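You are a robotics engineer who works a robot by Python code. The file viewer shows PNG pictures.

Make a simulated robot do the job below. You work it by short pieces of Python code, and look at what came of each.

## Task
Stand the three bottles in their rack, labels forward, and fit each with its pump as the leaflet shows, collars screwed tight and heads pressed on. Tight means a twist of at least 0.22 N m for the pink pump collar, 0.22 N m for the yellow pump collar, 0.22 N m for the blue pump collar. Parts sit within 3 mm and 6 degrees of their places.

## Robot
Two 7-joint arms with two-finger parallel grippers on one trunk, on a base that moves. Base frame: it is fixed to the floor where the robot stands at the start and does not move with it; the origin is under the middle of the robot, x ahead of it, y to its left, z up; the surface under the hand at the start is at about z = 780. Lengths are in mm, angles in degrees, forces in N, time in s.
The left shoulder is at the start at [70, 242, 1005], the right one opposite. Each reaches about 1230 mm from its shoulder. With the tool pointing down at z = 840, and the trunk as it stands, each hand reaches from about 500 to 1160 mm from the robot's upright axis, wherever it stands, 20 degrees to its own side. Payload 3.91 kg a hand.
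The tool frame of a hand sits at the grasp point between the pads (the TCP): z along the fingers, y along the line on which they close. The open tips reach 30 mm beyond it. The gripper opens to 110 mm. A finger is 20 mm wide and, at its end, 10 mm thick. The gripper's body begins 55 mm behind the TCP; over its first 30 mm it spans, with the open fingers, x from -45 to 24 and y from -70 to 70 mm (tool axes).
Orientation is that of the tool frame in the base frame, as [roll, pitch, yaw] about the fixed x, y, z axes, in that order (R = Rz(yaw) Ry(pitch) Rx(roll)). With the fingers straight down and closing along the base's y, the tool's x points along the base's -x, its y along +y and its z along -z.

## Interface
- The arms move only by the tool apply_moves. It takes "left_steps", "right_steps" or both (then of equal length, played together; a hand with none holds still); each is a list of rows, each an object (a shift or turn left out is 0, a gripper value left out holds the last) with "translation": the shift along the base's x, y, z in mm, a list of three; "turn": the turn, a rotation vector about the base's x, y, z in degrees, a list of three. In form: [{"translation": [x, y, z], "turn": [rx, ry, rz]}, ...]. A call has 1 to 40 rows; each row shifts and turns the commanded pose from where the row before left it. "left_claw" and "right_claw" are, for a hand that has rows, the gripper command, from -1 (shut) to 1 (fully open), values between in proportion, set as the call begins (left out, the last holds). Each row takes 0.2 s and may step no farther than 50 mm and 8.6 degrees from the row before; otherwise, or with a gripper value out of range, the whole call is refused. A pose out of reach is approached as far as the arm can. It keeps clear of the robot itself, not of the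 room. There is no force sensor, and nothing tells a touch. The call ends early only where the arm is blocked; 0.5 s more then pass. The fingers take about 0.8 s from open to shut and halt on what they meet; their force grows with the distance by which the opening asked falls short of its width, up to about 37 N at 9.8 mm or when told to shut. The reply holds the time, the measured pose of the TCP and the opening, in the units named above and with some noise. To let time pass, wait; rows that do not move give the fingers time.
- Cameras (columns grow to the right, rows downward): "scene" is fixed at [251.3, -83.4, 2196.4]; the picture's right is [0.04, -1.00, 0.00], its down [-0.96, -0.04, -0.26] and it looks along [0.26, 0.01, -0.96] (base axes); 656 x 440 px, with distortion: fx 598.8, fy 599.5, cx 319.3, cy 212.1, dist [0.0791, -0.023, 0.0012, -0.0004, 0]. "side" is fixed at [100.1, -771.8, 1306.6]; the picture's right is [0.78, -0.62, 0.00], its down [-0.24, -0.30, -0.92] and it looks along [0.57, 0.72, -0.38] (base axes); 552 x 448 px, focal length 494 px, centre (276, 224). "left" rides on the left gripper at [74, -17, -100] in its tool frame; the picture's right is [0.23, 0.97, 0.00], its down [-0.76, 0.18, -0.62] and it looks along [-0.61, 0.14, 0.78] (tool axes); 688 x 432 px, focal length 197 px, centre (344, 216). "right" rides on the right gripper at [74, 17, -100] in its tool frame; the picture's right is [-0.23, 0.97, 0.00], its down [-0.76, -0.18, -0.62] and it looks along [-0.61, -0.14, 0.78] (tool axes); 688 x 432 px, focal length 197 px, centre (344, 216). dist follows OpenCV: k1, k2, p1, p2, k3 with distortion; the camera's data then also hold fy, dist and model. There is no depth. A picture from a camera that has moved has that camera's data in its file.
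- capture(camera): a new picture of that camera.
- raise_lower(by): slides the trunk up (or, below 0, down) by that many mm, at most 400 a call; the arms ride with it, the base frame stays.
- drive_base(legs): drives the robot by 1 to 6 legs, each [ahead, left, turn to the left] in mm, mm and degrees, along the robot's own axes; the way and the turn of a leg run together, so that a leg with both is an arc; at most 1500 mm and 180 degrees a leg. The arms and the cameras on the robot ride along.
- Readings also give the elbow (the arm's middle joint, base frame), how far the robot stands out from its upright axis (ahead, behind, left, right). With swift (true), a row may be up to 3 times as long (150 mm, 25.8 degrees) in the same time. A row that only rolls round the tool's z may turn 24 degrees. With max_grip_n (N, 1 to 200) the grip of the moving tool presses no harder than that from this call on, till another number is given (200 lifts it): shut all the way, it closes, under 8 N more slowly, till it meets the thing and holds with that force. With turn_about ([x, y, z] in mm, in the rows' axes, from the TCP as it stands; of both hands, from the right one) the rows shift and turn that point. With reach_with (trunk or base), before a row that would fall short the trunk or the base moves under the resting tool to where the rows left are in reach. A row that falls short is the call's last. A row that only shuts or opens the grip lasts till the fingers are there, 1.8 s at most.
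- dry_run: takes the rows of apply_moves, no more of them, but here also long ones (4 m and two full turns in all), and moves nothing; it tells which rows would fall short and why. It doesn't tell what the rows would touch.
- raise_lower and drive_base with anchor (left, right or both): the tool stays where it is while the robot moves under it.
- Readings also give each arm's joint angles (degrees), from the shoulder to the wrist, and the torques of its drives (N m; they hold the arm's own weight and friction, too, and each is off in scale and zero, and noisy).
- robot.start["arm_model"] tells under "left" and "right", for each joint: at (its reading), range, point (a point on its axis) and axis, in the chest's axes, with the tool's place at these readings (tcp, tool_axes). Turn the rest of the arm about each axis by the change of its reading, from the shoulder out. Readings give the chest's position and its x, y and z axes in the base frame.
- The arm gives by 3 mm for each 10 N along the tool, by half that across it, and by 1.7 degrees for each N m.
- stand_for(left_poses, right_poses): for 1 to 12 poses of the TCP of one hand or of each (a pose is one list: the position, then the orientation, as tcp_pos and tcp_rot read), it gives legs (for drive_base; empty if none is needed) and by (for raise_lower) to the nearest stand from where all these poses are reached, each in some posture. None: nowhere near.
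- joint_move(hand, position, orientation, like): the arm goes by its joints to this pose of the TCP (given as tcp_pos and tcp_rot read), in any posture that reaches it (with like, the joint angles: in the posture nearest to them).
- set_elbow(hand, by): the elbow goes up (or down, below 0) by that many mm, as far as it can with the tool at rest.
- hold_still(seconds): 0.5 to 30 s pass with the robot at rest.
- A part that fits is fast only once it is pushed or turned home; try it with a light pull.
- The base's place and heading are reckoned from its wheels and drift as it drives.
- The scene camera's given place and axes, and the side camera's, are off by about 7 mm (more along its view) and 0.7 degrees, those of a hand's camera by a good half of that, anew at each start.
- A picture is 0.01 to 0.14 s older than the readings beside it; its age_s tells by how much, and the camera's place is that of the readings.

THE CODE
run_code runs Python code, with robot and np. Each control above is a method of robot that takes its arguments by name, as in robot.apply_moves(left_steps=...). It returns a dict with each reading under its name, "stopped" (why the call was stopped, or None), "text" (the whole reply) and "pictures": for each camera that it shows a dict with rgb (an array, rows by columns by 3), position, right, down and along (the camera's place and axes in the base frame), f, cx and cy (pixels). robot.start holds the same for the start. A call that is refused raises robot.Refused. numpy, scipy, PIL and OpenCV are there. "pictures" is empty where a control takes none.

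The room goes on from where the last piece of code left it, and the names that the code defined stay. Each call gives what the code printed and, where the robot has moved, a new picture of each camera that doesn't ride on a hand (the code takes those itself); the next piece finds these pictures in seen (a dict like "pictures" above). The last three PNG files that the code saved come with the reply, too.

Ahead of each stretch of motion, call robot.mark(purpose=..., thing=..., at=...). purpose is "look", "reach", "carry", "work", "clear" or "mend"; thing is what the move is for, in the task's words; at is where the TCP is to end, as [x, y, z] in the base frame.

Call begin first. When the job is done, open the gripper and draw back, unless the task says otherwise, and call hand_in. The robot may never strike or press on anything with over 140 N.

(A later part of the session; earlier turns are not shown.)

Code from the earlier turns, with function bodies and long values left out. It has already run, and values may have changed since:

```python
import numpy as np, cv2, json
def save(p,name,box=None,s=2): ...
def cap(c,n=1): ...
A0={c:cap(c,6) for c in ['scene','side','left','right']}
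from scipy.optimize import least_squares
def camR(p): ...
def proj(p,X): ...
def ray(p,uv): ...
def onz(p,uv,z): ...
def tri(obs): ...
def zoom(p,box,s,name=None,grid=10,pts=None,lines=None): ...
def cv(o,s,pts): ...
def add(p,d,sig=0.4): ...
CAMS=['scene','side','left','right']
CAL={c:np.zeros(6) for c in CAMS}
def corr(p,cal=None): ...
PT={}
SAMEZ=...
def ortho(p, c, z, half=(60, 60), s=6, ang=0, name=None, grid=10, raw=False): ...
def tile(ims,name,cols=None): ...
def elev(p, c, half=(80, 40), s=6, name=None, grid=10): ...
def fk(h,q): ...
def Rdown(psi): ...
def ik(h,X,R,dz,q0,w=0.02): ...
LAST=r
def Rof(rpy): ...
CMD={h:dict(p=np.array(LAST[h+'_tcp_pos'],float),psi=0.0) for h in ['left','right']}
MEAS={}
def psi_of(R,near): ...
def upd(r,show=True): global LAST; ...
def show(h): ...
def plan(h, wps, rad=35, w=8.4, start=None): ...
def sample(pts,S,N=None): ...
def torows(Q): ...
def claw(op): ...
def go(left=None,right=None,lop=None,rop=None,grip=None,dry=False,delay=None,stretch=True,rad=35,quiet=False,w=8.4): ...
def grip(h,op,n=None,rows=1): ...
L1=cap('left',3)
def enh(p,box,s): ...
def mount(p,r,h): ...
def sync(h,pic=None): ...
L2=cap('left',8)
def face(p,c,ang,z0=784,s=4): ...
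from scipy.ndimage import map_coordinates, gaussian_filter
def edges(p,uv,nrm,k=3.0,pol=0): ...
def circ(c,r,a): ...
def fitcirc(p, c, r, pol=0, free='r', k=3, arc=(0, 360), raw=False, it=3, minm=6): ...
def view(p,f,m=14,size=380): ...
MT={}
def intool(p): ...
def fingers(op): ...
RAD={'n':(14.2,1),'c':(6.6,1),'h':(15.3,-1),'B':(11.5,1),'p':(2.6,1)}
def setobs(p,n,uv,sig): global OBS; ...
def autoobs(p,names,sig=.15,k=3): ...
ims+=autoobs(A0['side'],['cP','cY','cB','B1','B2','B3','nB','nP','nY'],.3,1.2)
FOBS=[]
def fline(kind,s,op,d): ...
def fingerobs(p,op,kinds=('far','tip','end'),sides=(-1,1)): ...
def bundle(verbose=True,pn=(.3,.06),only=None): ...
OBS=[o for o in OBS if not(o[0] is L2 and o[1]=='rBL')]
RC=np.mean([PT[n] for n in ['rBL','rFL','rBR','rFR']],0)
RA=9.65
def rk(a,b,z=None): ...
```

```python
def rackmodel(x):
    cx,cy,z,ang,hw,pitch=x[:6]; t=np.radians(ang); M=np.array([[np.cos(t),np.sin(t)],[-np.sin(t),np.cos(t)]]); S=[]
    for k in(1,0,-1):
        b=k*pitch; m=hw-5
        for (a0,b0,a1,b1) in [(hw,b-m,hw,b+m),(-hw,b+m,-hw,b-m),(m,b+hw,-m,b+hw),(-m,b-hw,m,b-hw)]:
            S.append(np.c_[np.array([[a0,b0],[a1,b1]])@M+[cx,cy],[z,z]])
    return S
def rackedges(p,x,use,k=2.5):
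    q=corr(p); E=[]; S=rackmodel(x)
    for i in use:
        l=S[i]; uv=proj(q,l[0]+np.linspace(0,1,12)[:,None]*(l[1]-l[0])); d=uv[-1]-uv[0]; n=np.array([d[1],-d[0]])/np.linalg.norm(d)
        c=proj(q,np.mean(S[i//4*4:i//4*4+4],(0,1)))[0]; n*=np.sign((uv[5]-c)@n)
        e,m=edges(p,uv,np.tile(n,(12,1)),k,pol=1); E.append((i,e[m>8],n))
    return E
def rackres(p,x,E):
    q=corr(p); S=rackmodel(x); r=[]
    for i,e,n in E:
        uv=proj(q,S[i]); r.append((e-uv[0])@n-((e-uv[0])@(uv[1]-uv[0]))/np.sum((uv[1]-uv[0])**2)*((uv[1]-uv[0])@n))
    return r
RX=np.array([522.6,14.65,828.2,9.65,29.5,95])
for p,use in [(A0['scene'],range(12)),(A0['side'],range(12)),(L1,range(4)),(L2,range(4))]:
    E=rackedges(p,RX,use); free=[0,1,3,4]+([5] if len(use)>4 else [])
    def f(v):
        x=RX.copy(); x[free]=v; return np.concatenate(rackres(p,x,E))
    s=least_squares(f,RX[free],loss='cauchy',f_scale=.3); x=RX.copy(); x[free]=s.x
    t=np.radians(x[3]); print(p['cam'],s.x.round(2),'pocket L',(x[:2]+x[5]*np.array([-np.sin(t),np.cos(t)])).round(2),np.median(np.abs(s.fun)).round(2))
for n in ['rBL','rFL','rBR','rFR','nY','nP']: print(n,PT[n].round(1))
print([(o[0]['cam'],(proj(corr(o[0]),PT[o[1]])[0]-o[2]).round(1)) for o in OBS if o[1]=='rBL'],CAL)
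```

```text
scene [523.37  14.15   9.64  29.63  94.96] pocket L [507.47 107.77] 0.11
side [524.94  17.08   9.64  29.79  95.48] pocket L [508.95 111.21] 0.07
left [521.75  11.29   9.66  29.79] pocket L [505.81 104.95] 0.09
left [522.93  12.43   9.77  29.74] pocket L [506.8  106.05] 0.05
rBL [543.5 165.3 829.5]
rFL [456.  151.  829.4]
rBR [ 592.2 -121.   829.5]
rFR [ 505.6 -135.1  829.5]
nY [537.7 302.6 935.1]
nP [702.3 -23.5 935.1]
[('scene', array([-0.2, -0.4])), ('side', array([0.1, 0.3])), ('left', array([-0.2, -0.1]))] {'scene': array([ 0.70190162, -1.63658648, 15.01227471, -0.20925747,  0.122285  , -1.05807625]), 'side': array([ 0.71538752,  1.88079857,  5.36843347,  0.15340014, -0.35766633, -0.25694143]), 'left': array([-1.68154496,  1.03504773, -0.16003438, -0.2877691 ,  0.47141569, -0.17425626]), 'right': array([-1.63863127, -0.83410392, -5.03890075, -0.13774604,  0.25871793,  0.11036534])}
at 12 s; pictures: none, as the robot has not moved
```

```python
def pocketobs(p,ks,RX0=None,sig=.12,k=2.5,sides=range(4)):
    x0=RX if RX0 is None else RX0
    for j in ks:
        x=x0.copy()
        for it in range(2):
            E=rackedges(p,x,[4*j+s for s in sides],k if it==0 else 1.5); free=[0,1,4] if len(sides)==4 else [0,1]
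            def f(v):
                y=x.copy(); y[free]=v; return np.concatenate(rackres(p,y,E))
            s=least_squares(f,x[free],loss='cauchy',f_scale=.3); x[free]=s.x
        c=np.mean(rackmodel(x)[4*j:4*j+4],(0,1)); n='k'+'PYB'[j]
        print(p['cam'],n,c.round(2),x[4].round(2),np.median(np.abs(s.fun)).round(2)); setobs(p,n,proj(corr(p),c)[0],sig)
RX[2]=829.4
pocketobs(A0['scene'],[0,1,2]);pocketobs(A0['side'],[0,1,2]);pocketobs(L1,[0]);pocketobs(L2,[0])
OBS=[o for o in OBS if o[1] not in('rBL','rFL','rBR','rFR')]
SAMEZ.append(['kP','kY','kB'])
import inspect
_ls=least_squares
def gn(res,x0,loss=None,f_scale=2,max_nfev=None):
    x=x0.copy()
    for it in range(8):
        r=res(x); J=np.empty((len(r),len(x)))
        for i in range(len(x)):
            y=x.copy(); y[i]+=1e-3; J[:,i]=(res(y)-r)/1e-3
        for k in range(15):
            if k==0: dx=np.zeros(len(x))
            w=(1+((r+J@dx)/f_scale)**2)**-.25; dx=np.linalg.solve((J*w[:,None]).T@(J*w[:,None]),-(J*w[:,None]).T@(r*w))
        x+=dx
        if np.abs(dx).max()<.03: break
    class S: pass
    s=S(); s.x=x; s.jac=J*w[:,None]; s.cost=float(.5*np.sum((res(x)*w)**2)); return s
_b=bundle
def bundle(*a,**k):
    global least_squares
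    least_squares=gn
    try: return _b(*a,**k)
    finally: least_squares=_ls
bundle()
```

```text
scene kP [507.24 107.86 829.4 ] 29.79 0.13
scene kY [523.18  13.9  829.4 ] 29.54 0.11
scene kB [539.01 -79.37 829.4 ] 29.56 0.12
side kP [507.87 109.07 829.4 ] 29.76 0.04
side kY [523.93  15.06 829.4 ] 29.67 0.06
side kB [539.82 -78.79 829.4 ] 29.71 0.06
left kP [506.29 106.03 829.4 ] 29.68 0.09
left kP [507.12 107.27 829.4 ] 29.6 0.06
scene [ 1.64 -1.65 15.15 -0.21  0.09 -1.08] [2.69 2.66 1.65 0.11 0.11 0.07]
side [ 0.13  1.1   4.86  0.11 -0.33 -0.25] [1.84 1.8  1.49 0.09 0.09 0.08]
left [-1.72  1.02 -0.02 -0.28  0.48 -0.17] [0.27 0.29 0.86 0.07 0.08 0.07]
right [-1.58 -0.85 -4.99 -0.15  0.24  0.1 ] [0.52 0.54 1.07 0.15 0.16 0.11]
finger [0.59 0.43]
B1 [ 763.2 -204.   936.9] [0.7 0.7 1. ]
B2 [ 851.4 -219.2  937. ] [0.8 0.7 1. ]
B3 [ 796.1 -279.4  937. ] [0.7 0.6 1. ]
b1 [693.6  34.1 794.1] [0.7 0.8 1.2]
b2 [686.6 -99.3 794. ] [1.  1.  1.2]
b3 [ 629.8 -132.5  794.1] [1.  1.  1.2]
cB [716.  254.6 814. ] [0.3 0.4 1. ]
cP [ 697.9 -189.4  814. ] [0.8 0.7 1. ]
cY [790.9 195.1 814. ] [0.4 0.4 1. ]
hA [735.4 327.5 809.8] [0.4 0.4 1.1]
hB [674.9 127.  809.7] [0.4 0.5 1.1]
kB [539.  -79.7 830.1] [0.6 0.6 1. ]
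kP [507.1 107.6 830.1] [0.4 0.5 1. ]
kY [523.1  13.7 830.2] [0.5 0.6 1. ]
nB [ 823.5 -148.8  935. ] [0.7 0.7 1. ]
nP [702.3 -23.6 934.9] [0.5 0.6 1. ]
nY [537.7 302.5 935. ] [0.4 0.5 1. ]
pL [612.  318.3 837.3] [0.3 0.4 1.1]
pM [805.5  43.2 837.2] [0.7 0.8 1.1]
pR [ 551.7 -199.9  837.3] [1.  1.  1.1]
peg1 [ 599.3 -196.6  799. ] [1.  1.  1.2]
peg2 [ 608.6 -250.6  799. ] [1.1 1.  1.2]
peg3 [ 618.3 -304.8  799. ] [1.1 1.  1.2]
ring1 [ 525.7 -208.7  790.5] [1.  1.  1.3]
ring2 [ 535.  -263.   790.5] [1.  1.  1.3]
tFarL [791.7 405.7 792.2] [0.6 0.6 1.2]
tNearL [387.2 336.6 792.2] [0.7 0.7 1.2]
pose noise [[-0.09 -0.01  0.03 -0.   -0.03 -0.01]
 [ 0.13 -0.14  0.05  0.03  0.02  0.03]
 [-0.11  0.11 -0.1  -0.04  0.02 -0.03]
 [-0.04 -0.02 -0.06 -0.01  0.    0.01]]
[] 31.806638284169836
at 12 s; pictures: none, as the robot has not moved
```

```python
MS={'left':[],'right':[]}
def addms(p,r,h): MS[h].append(mount(p,r,h))
addms(A0['left'],robot.start,'left'); addms(A0['right'],robot.start,'right'); addms(L2,LAST,'left')
for h,sg in [('left',-1),('right',1)]: MT[h]['position']=np.array([74.1,17.3*sg,-100.2])
def tool(p):
    m=MT[p['cam']]; R=camR(p).T@camR(m); return p['position']-R@m['position'],R
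TRUE={}
def look(h,n=2,verbose=True):
    p=cap(h,n); X,R=tool(p); ps=psi_of(R,CMD[h]['psi']); TRUE[h]=dict(p=X,R=R,psi=ps); p['op']=MEAS[h]['op']; p['X']=X; p['R']=R; p['psi']=ps
    if len(MS[h])==0 or getattr(look,'t'+h,None)!=LAST['t']: addms(p,LAST,h); setattr(look,'t'+h,LAST['t'])
    if verbose: print(h,'true',X.round(2),'psi %.2f'%ps,'tilt',np.degrees(R[:2,2]).round(2),'| minus cmd',(X-CMD[h]['p']).round(2),round(ps-CMD[h]['psi'],2))
    return p
def tsync(h): CMD[h]['p']=TRUE[h]['p'].copy(); CMD[h]['psi']=TRUE[h]['psi']
look.tleft=LAST['t']
p=look('left',1); tsync('left')
x,y=PT['nY'][:2]
go(left=[(x,y,950,-129.8,30),(x,y,905,-129.8,22)],lop=76)
p=look('left',1)
robot.mark(purpose="reach",thing="yellow bottle",at=[x,y,905])
save(p,'a.png',None,2)
```

```text
left true [537.42 302.71 985.9 ] psi -132.40 tilt [0.06 0.23] | minus cmd [-0.16 -0.82  0.9 ] -0.4
left t 12.9 p [538.5 301.  905.6] err [ 0.8 -1.5  0.6] psi -130.0 (cmd -129.8) tilt [-0.01  0.14] op 76.1 q [ 63.  64. -97. 124.  61. -71. -64.] tq [27.52  9.9  10.74  7.67 -0.35  0.3   0.03]
left true [538.47 301.65 905.66] psi -130.02 tilt [-0.08  0.07] | minus cmd [ 0.77 -0.88  0.66] -0.22
at 13 s; pictures: scene, side, a.png
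```

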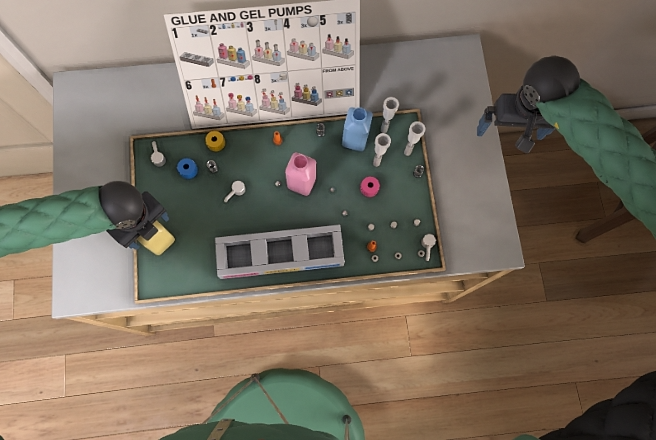

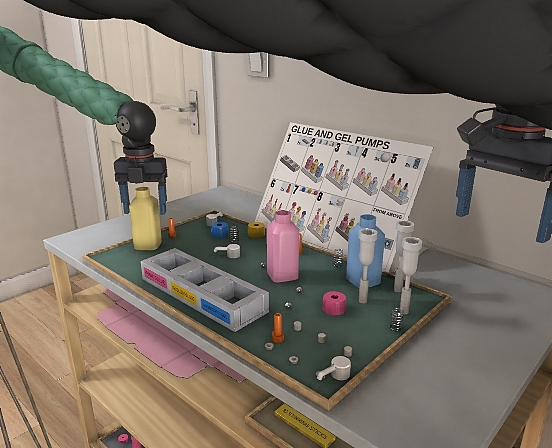

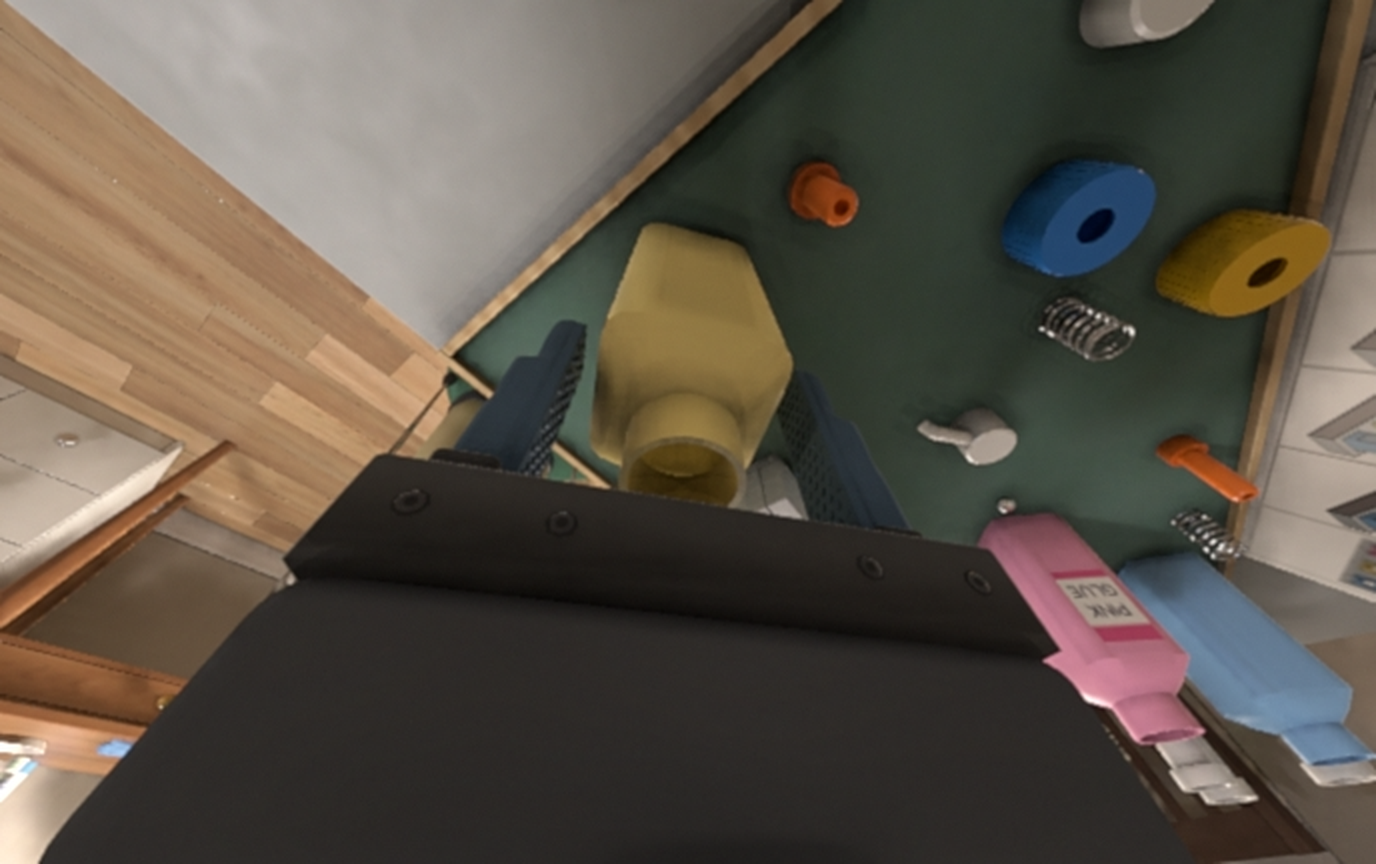

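```python
L3=look('left',4)
ims=autoobs(L3,['cB','cY','pL','hB'])
f=fitcirc(L3,PT['nY'],14.3,1,arc=(50-110,50+110)); print(f['c'],f['r']); ims.append(view(L3,f,6,180))
grip('left',0,22)
L4=look('left',4)
f=fitcirc(L4,PT['nY'],14.3,1,arc=(50-110,50+110)); print(f['c'],f['r'], (f['c']-L4['X'])@L4['R']); ims.append(view(L4,f,6,180))
tile(ims,'a.png')
tile([ortho(p,PT['nY'],z,(45,45),8,50.2,grid=5) for p in (L3,L4) for z in (787,903)],'b.png',2)
```

```text
left true [538.47 301.65 905.66] psi -130.02 tilt [-0.08  0.07] | minus cmd [ 0.77 -0.88  0.66] -0.22
left cB [ 0.1 -0.2  0. ] 6.82 0.1 72
left cY [ 1.1 -1.   0. ] 6.81 0.07 72
left pL [-0.7  0.5  0. ] 2.7 0.07 72
left hB [-0.  -1.1  0. ] 15.54 0.11 72
[536.55162584 302.49775208 934.97808448] 14.35463099293958
left t 14.5 p [539.4 300.9 905.3] err [ 1.7 -1.6  0.3] psi -129.4 (cmd -129.8) tilt [-0.08  0.06] op 57.3 q [ 64.  64. -98. 124.  61. -71. -64.] tq [26.4   8.73 10.75  8.07 -0.2   0.27 -0.06]
left true [538.35 301.66 906.16] psi -129.53 tilt [-0.13  0.01] | minus cmd [ 0.65 -0.87  1.16] 0.27
[537.97506189 301.48765989 934.97808448] 14.29809534598129 [ -0.40875336  -0.23471546 -28.81590132]
at 15 s; pictures: scene, side, a.png, b.png
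```

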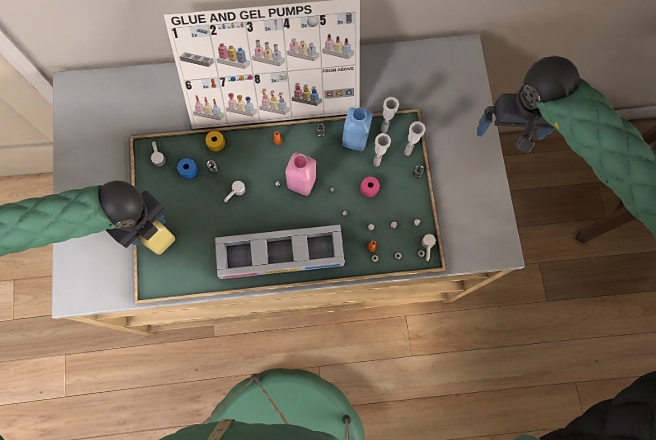

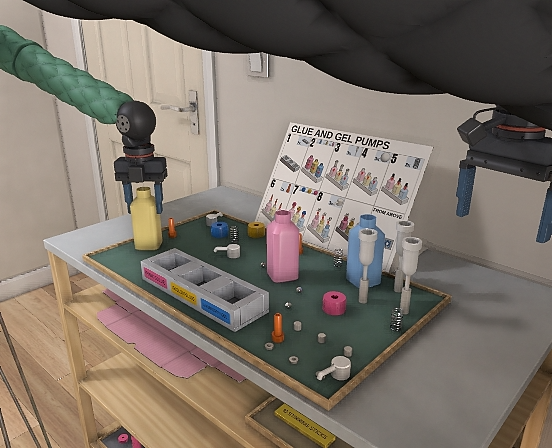

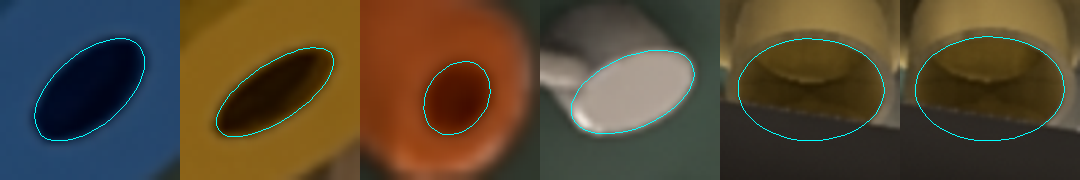

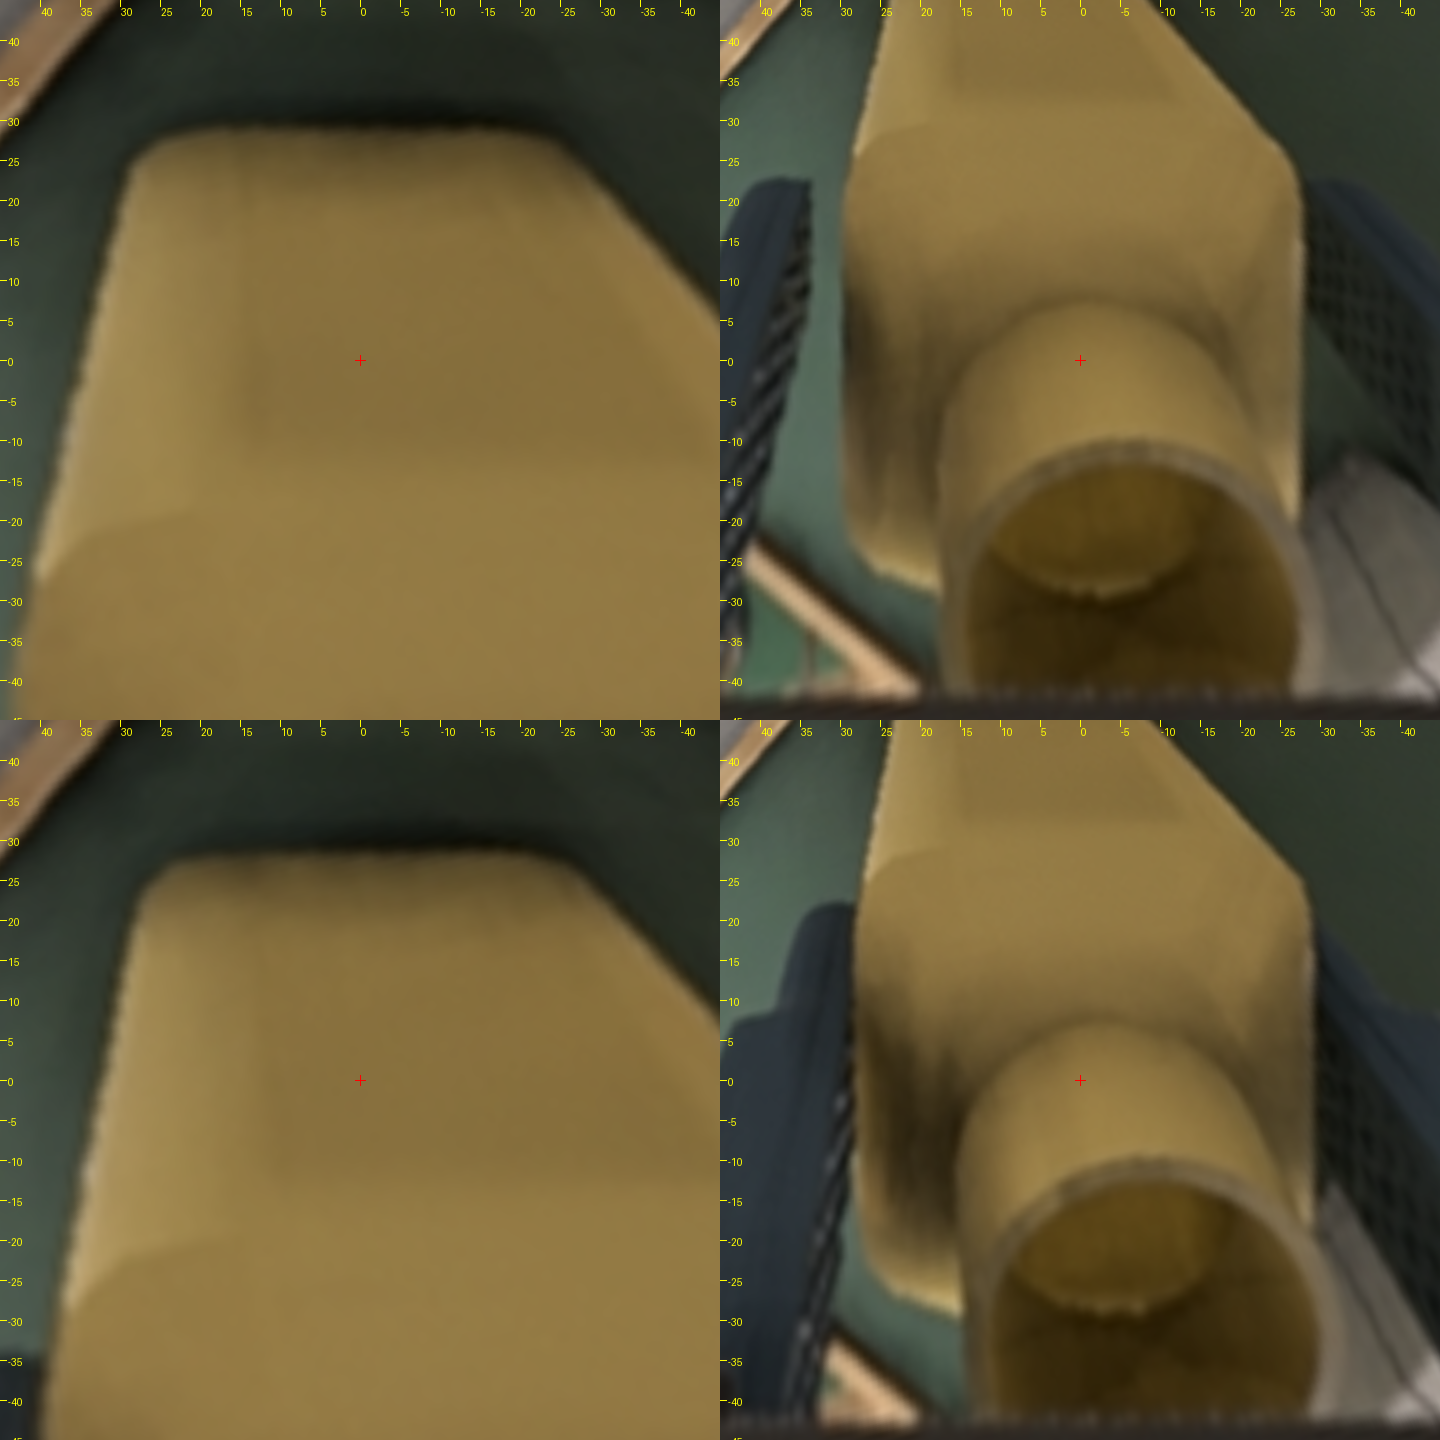

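```python
autoobs(L4,['cB','cY','pL','hB'])
f=fitcirc(L3,PT['nY'],14.3,1,arc=(50-110,50+110)); setobs(L3,'nY',f['uv'],.25)
bundle(only=['kP','kY','kB','nP','nY'])
tsync('left')
x,y=PT['kY'][:2]
robot.mark(purpose="carry",thing="yellow bottle",at=[x,y,912])
c=CMD['left']['p']
go(left=[(c[0],c[1],975,-129.5,30),(x,y+20,972,RA-90,45),(x,y,956,RA-90,20)],rad=30)
L5=look('left',4)
save(L5,'a.png',(170,40,560,290),3.8)
```

```text
left cB [-1.3  0.   0. ] 6.78 0.09 72
left cY [-0.8 -0.2  0. ] 6.79 0.09 72
left pL [-1.6  0.5  0. ] 2.66 0.05 72
left hB [-1.2 -0.4  0. ] 15.45 0.13 72
scene [ 1.86 -1.85 13.81 -0.24  0.08 -1.04] [2.67 2.63 1.59 0.11 0.11 0.07]
side [-0.82  0.65  3.88  0.11 -0.3  -0.23] [1.82 1.76 1.44 0.09 0.09 0.08]
left [-1.08  1.17 -0.7  -0.28  0.36 -0.18] [0.25 0.29 0.81 0.07 0.08 0.07]
right [-1.92 -0.64 -5.62 -0.09  0.27  0.08] [0.52 0.54 1.03 0.15 0.15 0.11]
finger [0.89 0.37]
kB [538.2 -79.6 830.8] [0.6 0.6 0.9]
kP [506.4 107.7 830.9] [0.4 0.5 0.9]
kY [522.3  13.8 830.9] [0.5 0.6 0.9]
nP [701.7 -23.6 935.6] [0.5 0.6 0.9]
nY [537.3 302.8 935.6] [0.3 0.5 0.9]
pose noise [[-0.01 -0.04  0.    0.01  0.    0.  ]
 [ 0.03 -0.13 -0.01  0.02  0.01  0.03]
 [-0.88  0.31 -0.35 -0.08  0.04 -0.01]
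 [-0.04 -0.05 -0.07 -0.    0.    0.01]
 [ 0.21 -0.07  0.51 -0.   -0.05 -0.04]
 [ 0.54 -0.11 -0.13  0.03  0.03  0.01]]
[] 41.58734595288541
left t 17.7 p [522.3  13.2 952.8] err [-0.  -0.6 -3.2] psi -80.6 (cmd -80.3) tilt [-0.1  -0.02] op 57.3 q [ 61.  34. -91. 124.  60. -89.   9.] tq [36.44  2.64 11.35  8.94 -0.16  0.39 -0.04]
left true [521.74  12.49 952.39] psi -80.54 tilt [-0.11 -0.04] | minus cmd [-0.6  -1.29 -3.61] -0.19
at 18 s; pictures: scene, side, a.png
```

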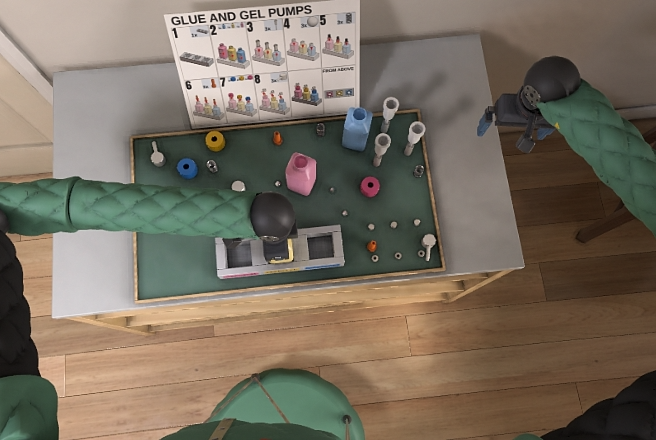

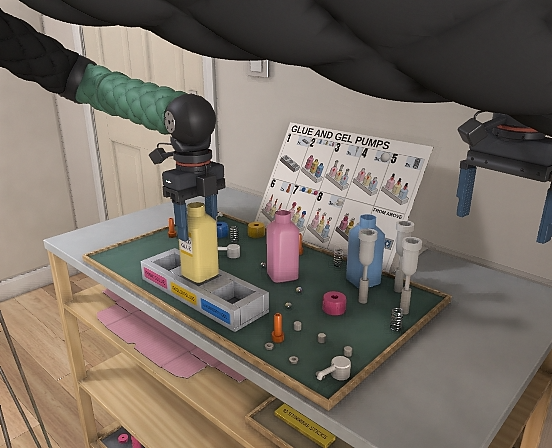

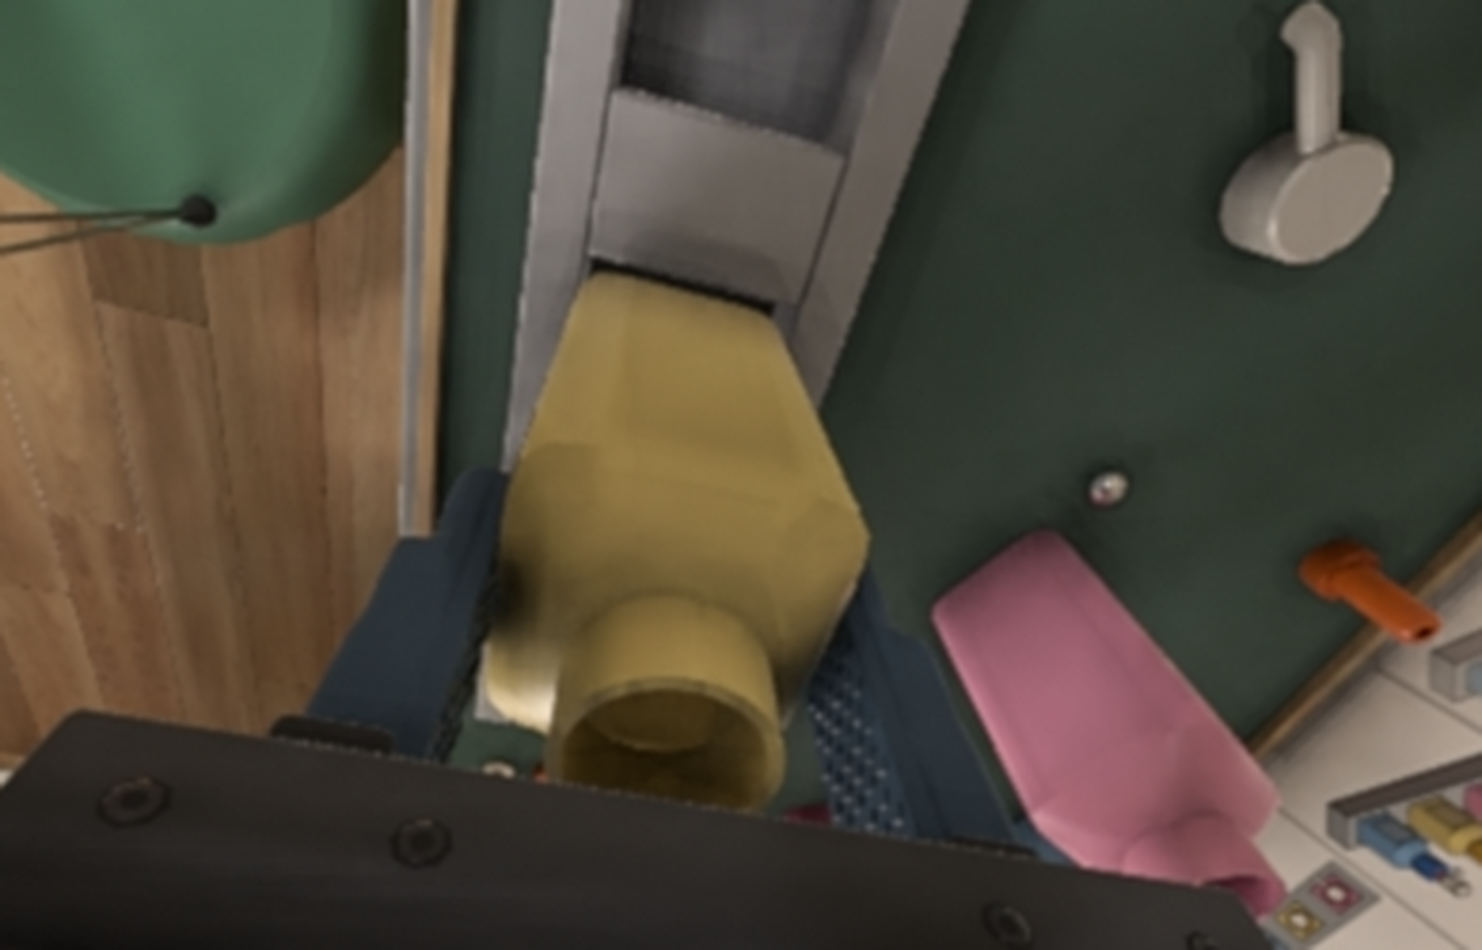

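```python
RX=np.array([*PT['kY'],9.65,29.7,95.2])
def rackfit(p,use,free=(0,1,3),x0=None,k=4):
    x=(RX if x0 is None else x0).copy(); free=list(free)
    for it in range(2):
        E=rackedges(p,x,use,k if it==0 else 2)
        def f(v):
            y=x.copy(); y[free]=v; return np.concatenate(rackres(p,y,E))
        s=least_squares(f,x[free],loss='cauchy',f_scale=.3); x[free]=s.x
    print('rack',x.round(2),[ (i,len(e),round(float(np.median(r)),2)) for (i,e,n),r in zip(E,rackres(p,x,E)) if len(e)])
    return x
x=rackfit(L5,[0,1,3,6],(0,1,3)); x2=rackfit(L5,[0,1,3,6],(0,1,2,3))
f=fitcirc(L5,L5['X']+[0,0,28.8],14.3,1,arc=(100-110,100+110)); print('neck in tool',(f['c']-L5['X'])@L5['R'],f['r'])
def rsq(c,hw,ang,z,r=8):
    a=np.radians(np.arange(0,361,10)); pts=np.c_[np.sign(np.cos(a+1e-6))*(hw-r)+r*np.cos(a),np.sign(np.sin(a+1e-6))*(hw-r)+r*np.sin(a)]
    t=np.radians(ang); return np.c_[pts@np.array([[np.cos(t),np.sin(t)],[-np.sin(t),np.cos(t)]])+c[:2],np.full(len(a),z)]
q=corr(L5)
bot=L5['X']+L5['R']@[-0.4,0,118.5]; print('bottom',bot,'pocket-bottom',x[:2]-bot[:2])
zoom(L5,(290,30,420,170),10,'a.png',lines=[proj(q,l) for l in rackmodel(x)]+[proj(q,rsq(bot,29,L5['psi'],bot[2]))])
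A2=cap('side',4); zoom(A2,(160,225,250,315),12,'b.png')
```

```text
rack [523.74  14.88 830.87  10.56  29.7   95.2 ] [(0, 11, 0.93), (1, 12, 0.18), (3, 12, -0.43), (6, 12, -0.18)]
rack [522.65  15.06 834.27   9.89  29.7   95.2 ] [(0, 11, -0.08), (1, 12, -0.04), (3, 12, -0.04), (6, 11, -0.02)]
neck in tool [ -0.4491938    0.17124744 -28.8002816 ] 14.261489864219339
bottom [521.5758339   12.01981813 833.88652975] pocket-bottom [2.16563743 2.85639125]
at 18 s; pictures: a.png, b.png
```

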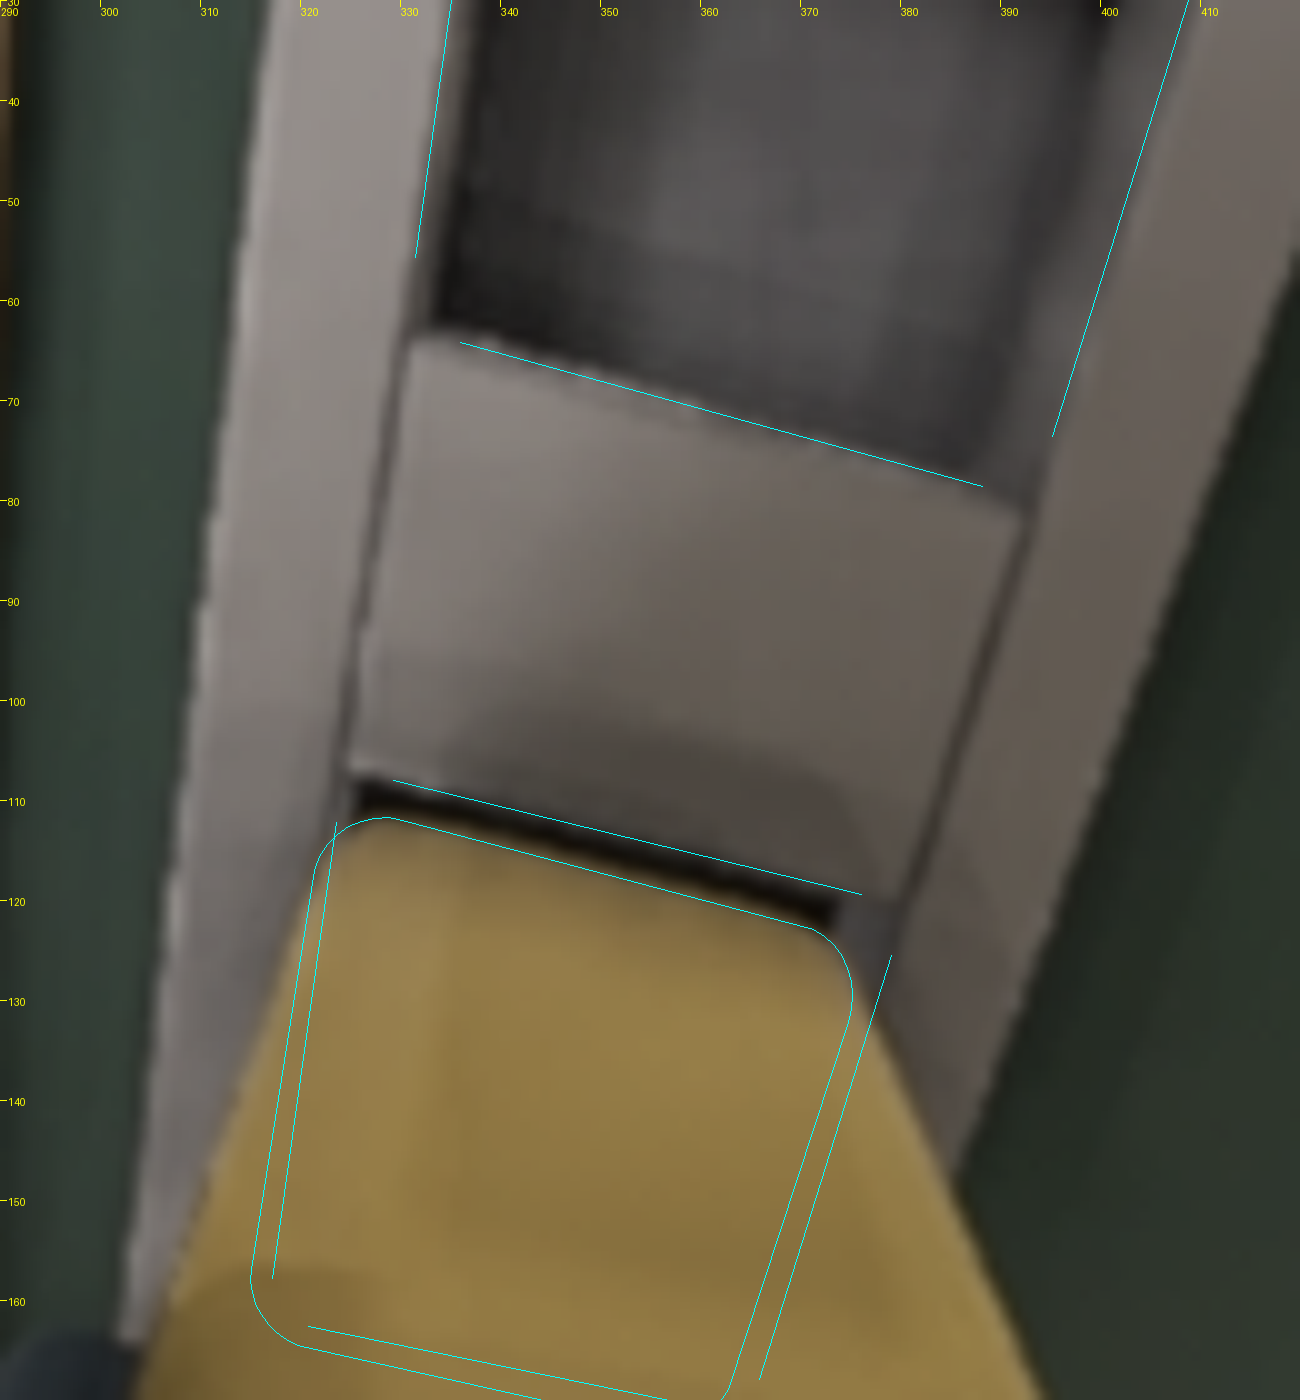

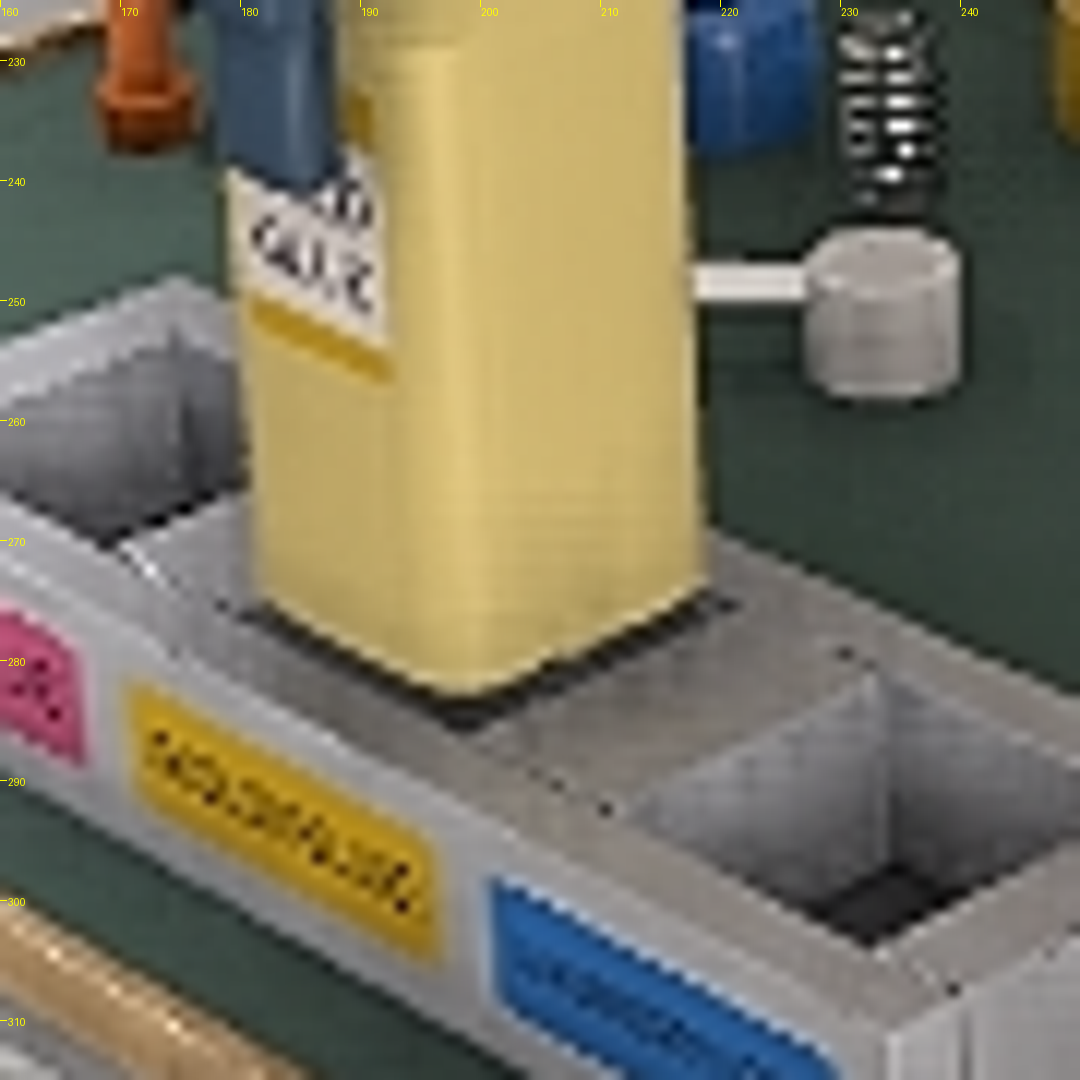

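```python
im=ortho(L5,bot,830.9,(55,85),9,RA,grid=5)
a=np.array(im).astype(float).mean(2); s=9
def prof(a,axis_range,half):
    return a
pa=a[:,int((85-60)*s):int((85-38)*s)].mean(1); A=55-(np.arange(len(pa))+.5)/s
pb=a[int((55-15)*s):int((55+15)*s),:].mean(0); B=85-(np.arange(len(pb))+.5)/s
from scipy.signal import find_peaks
g=np.abs(np.gradient(gaussian_filter(pa,3))); print('a edges',[(round(A[i],1),round(g[i],2)) for i in find_peaks(g,height=.3)[0]])
print('a seams',[round(A[i],1) for i in find_peaks(-gaussian_filter(pa,2),prominence=5)[0]])
g=np.abs(np.gradient(gaussian_filter(pb,3))); print('b edges',[(round(B[i],1),round(g[i],2)) for i in find_peaks(g,height=.5)[0]])
im.save('a.png')
```

```text
a edges [(np.float64(54.2), np.float64(1.1)), (np.float64(53.2), np.float64(1.77)), (np.float64(46.9), np.float64(3.33)), (np.float64(32.6), np.float64(2.08)), (np.float64(30.7), np.float64(2.18)), (np.float64(-25.6), np.float64(0.47)), (np.float64(-27.4), np.float64(2.99)), (np.float64(-29.1), np.float64(2.93)), (np.float64(-41.2), np.float64(0.84)), (np.float64(-43.2), np.float64(5.42)), (np.float64(-45.3), np.float64(0.35))]
a seams [np.float64(48.7), np.float64(31.7), np.float64(-28.2)]
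b edges [(np.float64(78.2), np.float64(0.54)), (np.float64(71.5), np.float64(0.51)), (np.float64(68.3), np.float64(3.3)), (np.float64(66.1), np.float64(0.66)), (np.float64(41.9), np.float64(0.51)), (np.float64(31.7), np.float64(2.61)), (np.float64(29.1), np.float64(4.09))]
at 18 s; pictures: a.png
```

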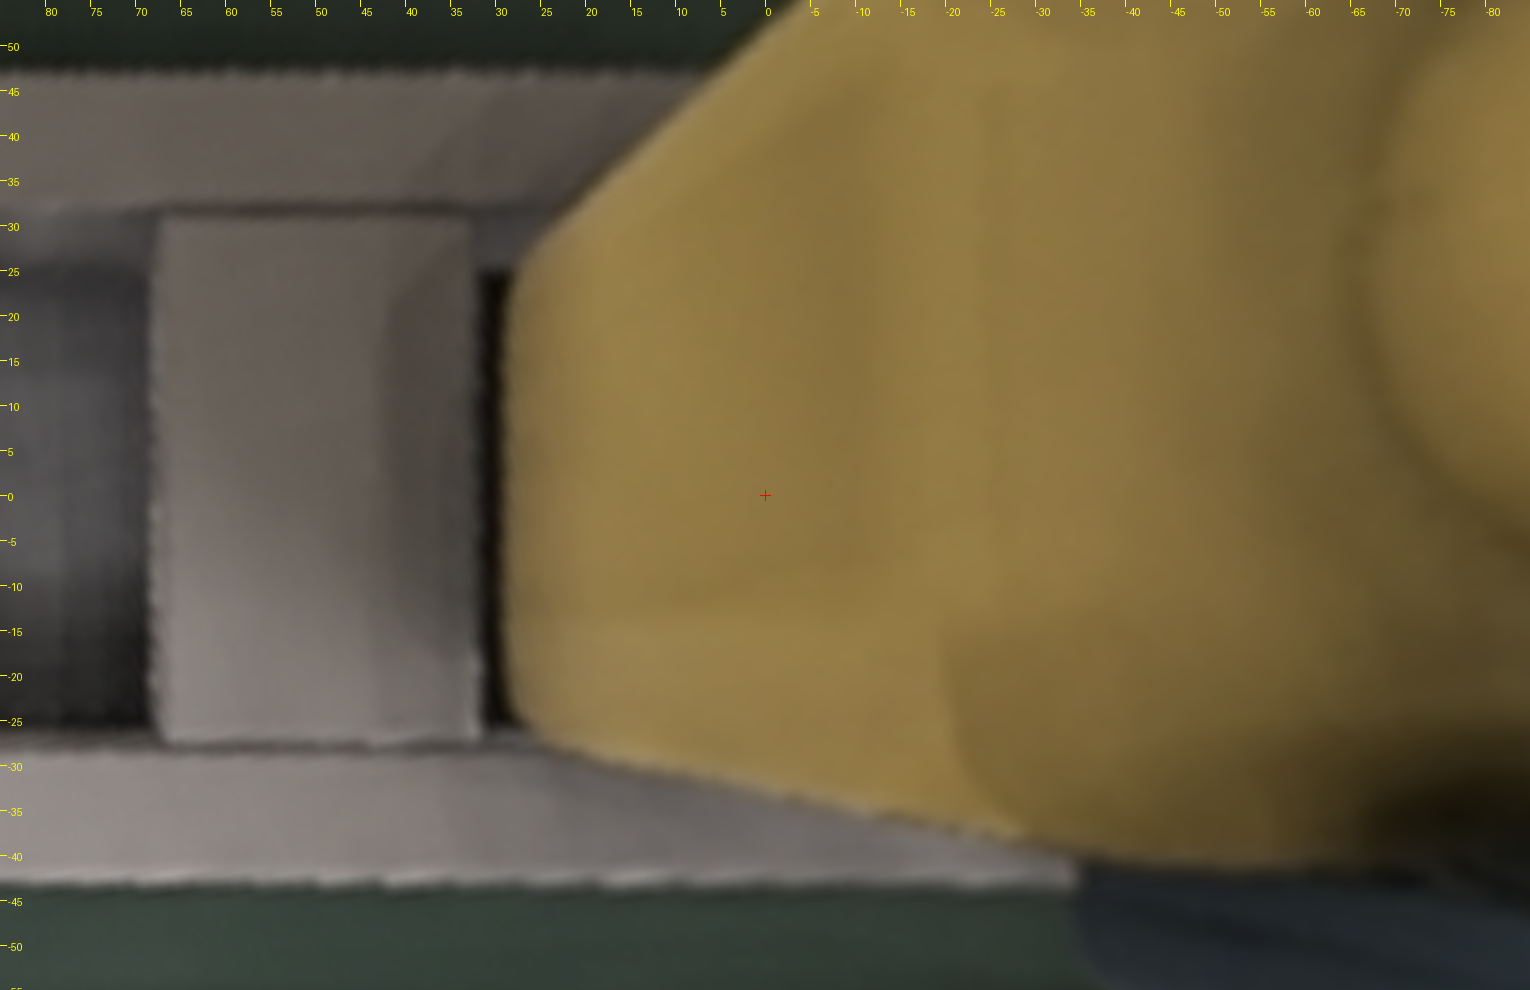

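```python
def rv(a,b,z=0):
    t=np.radians(RA); return np.array([a*np.cos(t)-b*np.sin(t),a*np.sin(t)+b*np.cos(t),z])
def rel(h,steps,op=None,n=None,quiet=False):
    # steps: list of (dx,dy,dz,dpsi), one per row
    kw={h+'_steps':[dict(translation=[float(v) for v in s[:3]],turn=[0.,0.,float(s[3]) if len(s)>3 else 0.]) for s in steps]}
    if op is not None: kw[h+'_claw']=claw(op)
    if n is not None: kw['max_grip_n']=n
    r=robot.apply_moves(**kw)
    for s in steps: CMD[h]['p']=CMD[h]['p']+np.array(s[:3],float); CMD[h]['psi']+=s[3] if len(s)>3 else 0
    upd(r)
    if not quiet: show(h)
    return r
def pocketoff(p,c,side=1,z=830.9,name=None,along='b'):
    s=9; im=ortho(p,c,z,(55,85),s,RA,grid=5); a=np.array(im).astype(float).mean(2)
    lo,hi=sorted([side*38,side*60])
    pa=a[:,int((85-hi)*s):int((85-lo)*s)].mean(1); A=55-(np.arange(len(pa))+.5)/s
    pb=a[int((55-15)*s):int((55+15)*s),:].mean(0); B=85-(np.arange(len(pb))+.5)/s
    g=np.abs(np.gradient(gaussian_filter(pa,3))); print('a edges',[(float(round(A[i],1)),float(round(g[i],1))) for i in find_peaks(g,height=1)[0]])
    print('a seams',[float(round(A[i],1)) for i in find_peaks(-gaussian_filter(pa,2),prominence=5)[0]])
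    g=np.abs(np.gradient(gaussian_filter(pb,3))); print('b edges',[(float(round(B[i],1)),float(round(g[i],1))) for i in find_peaks(g,height=1)[0]])
    if name: im.save(name)
d=rv(1.7,2.1,-1.5)
rel('left',[(*d,0.2)])
L6=look('left',4); bot=L6['X']+L6['R']@[-0.4,0,118.5]; print(bot)
pocketoff(L6,bot,name='a.png')
```

```text
left t 18.3 p [523.6  15.1 953.4] err [-0.1 -1.  -1.1] psi -80.6 (cmd -80.1) tilt [-0.1  -0.02] op 57.3 q [ 61.  34. -91. 124.  60. -89.   9.] tq [35.94  3.03 11.69  8.64 -0.22  0.39 -0.02]
left true [523.59  16.31 953.99] psi -80.52 tilt [-0.1  -0.03] | minus cmd [-0.08  0.18 -0.51] -0.37
[523.45362057  15.84814811 835.4876471 ]
a edges [(54.1, 1.1), (53.2, 1.7), (45.8, 3.5), (31.4, 2.2), (29.5, 2.3), (-29.1, 3.3), (-30.7, 3.4), (-45.1, 5.7)]
a seams [47.6, 30.4, -29.8]
b edges [(66.2, 3.6), (32.7, 1.4), (28.3, 3.0)]
at 18 s; pictures: scene, side, a.png
```

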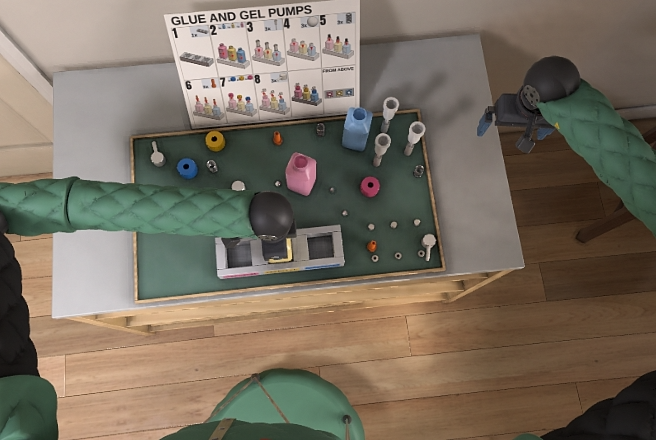

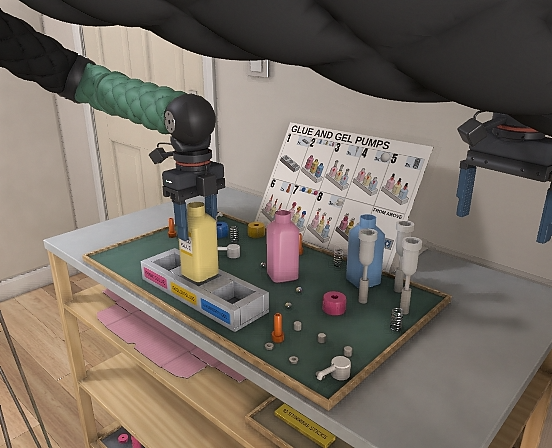

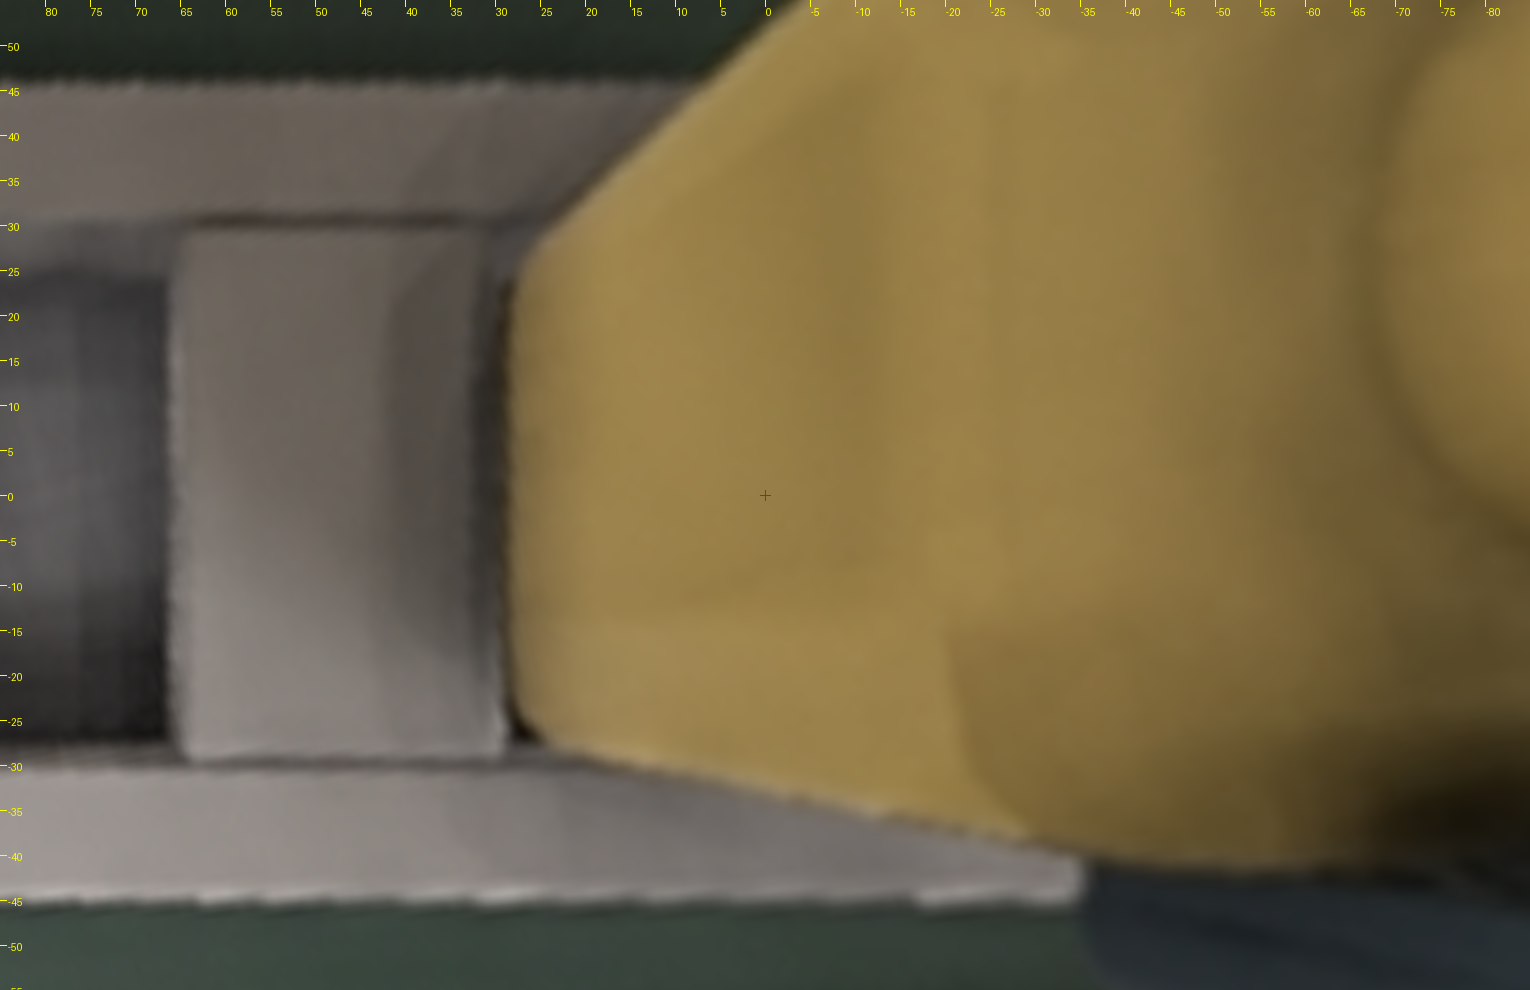

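```python
d=rv(.2,.2,-2)
rel('left',[(*d,0.1),(0,0,-3),(0,0,-3),(0,0,-2)])
p=look('left',2)
f=fitcirc(p,p['X']+[0,0,28.8],14.3,1,arc=(100-110,100+110)); print('neck in tool',(f['c']-p['X'])@p['R'],f['r'])
print(MEAS['left']['p'][2]-CMD['left']['p'][2])
save(p,'a.png',(250,40,460,250),5)
```

```text
left t 19.3 p [523.8  14.7 941.4] err [-0.  -1.7 -3.1] psi -80.1 (cmd -80.0) tilt [-0.16 -0.23] op 57.3 q [ 60.  34. -91. 123.  59. -88.   9.] tq [36.53  2.94 11.39  8.86 -0.19 -0.05  0.  ]
left true [524.12  15.55 941.96] psi -80.22 tilt [-0.24 -0.15] | minus cmd [ 0.29 -0.81 -2.54] -0.17
neck in tool [ -0.40243383   0.18260749 -28.80040012] 14.237450643303356
-3.1000000000000227
at 19 s; pictures: scene, side, a.png
```

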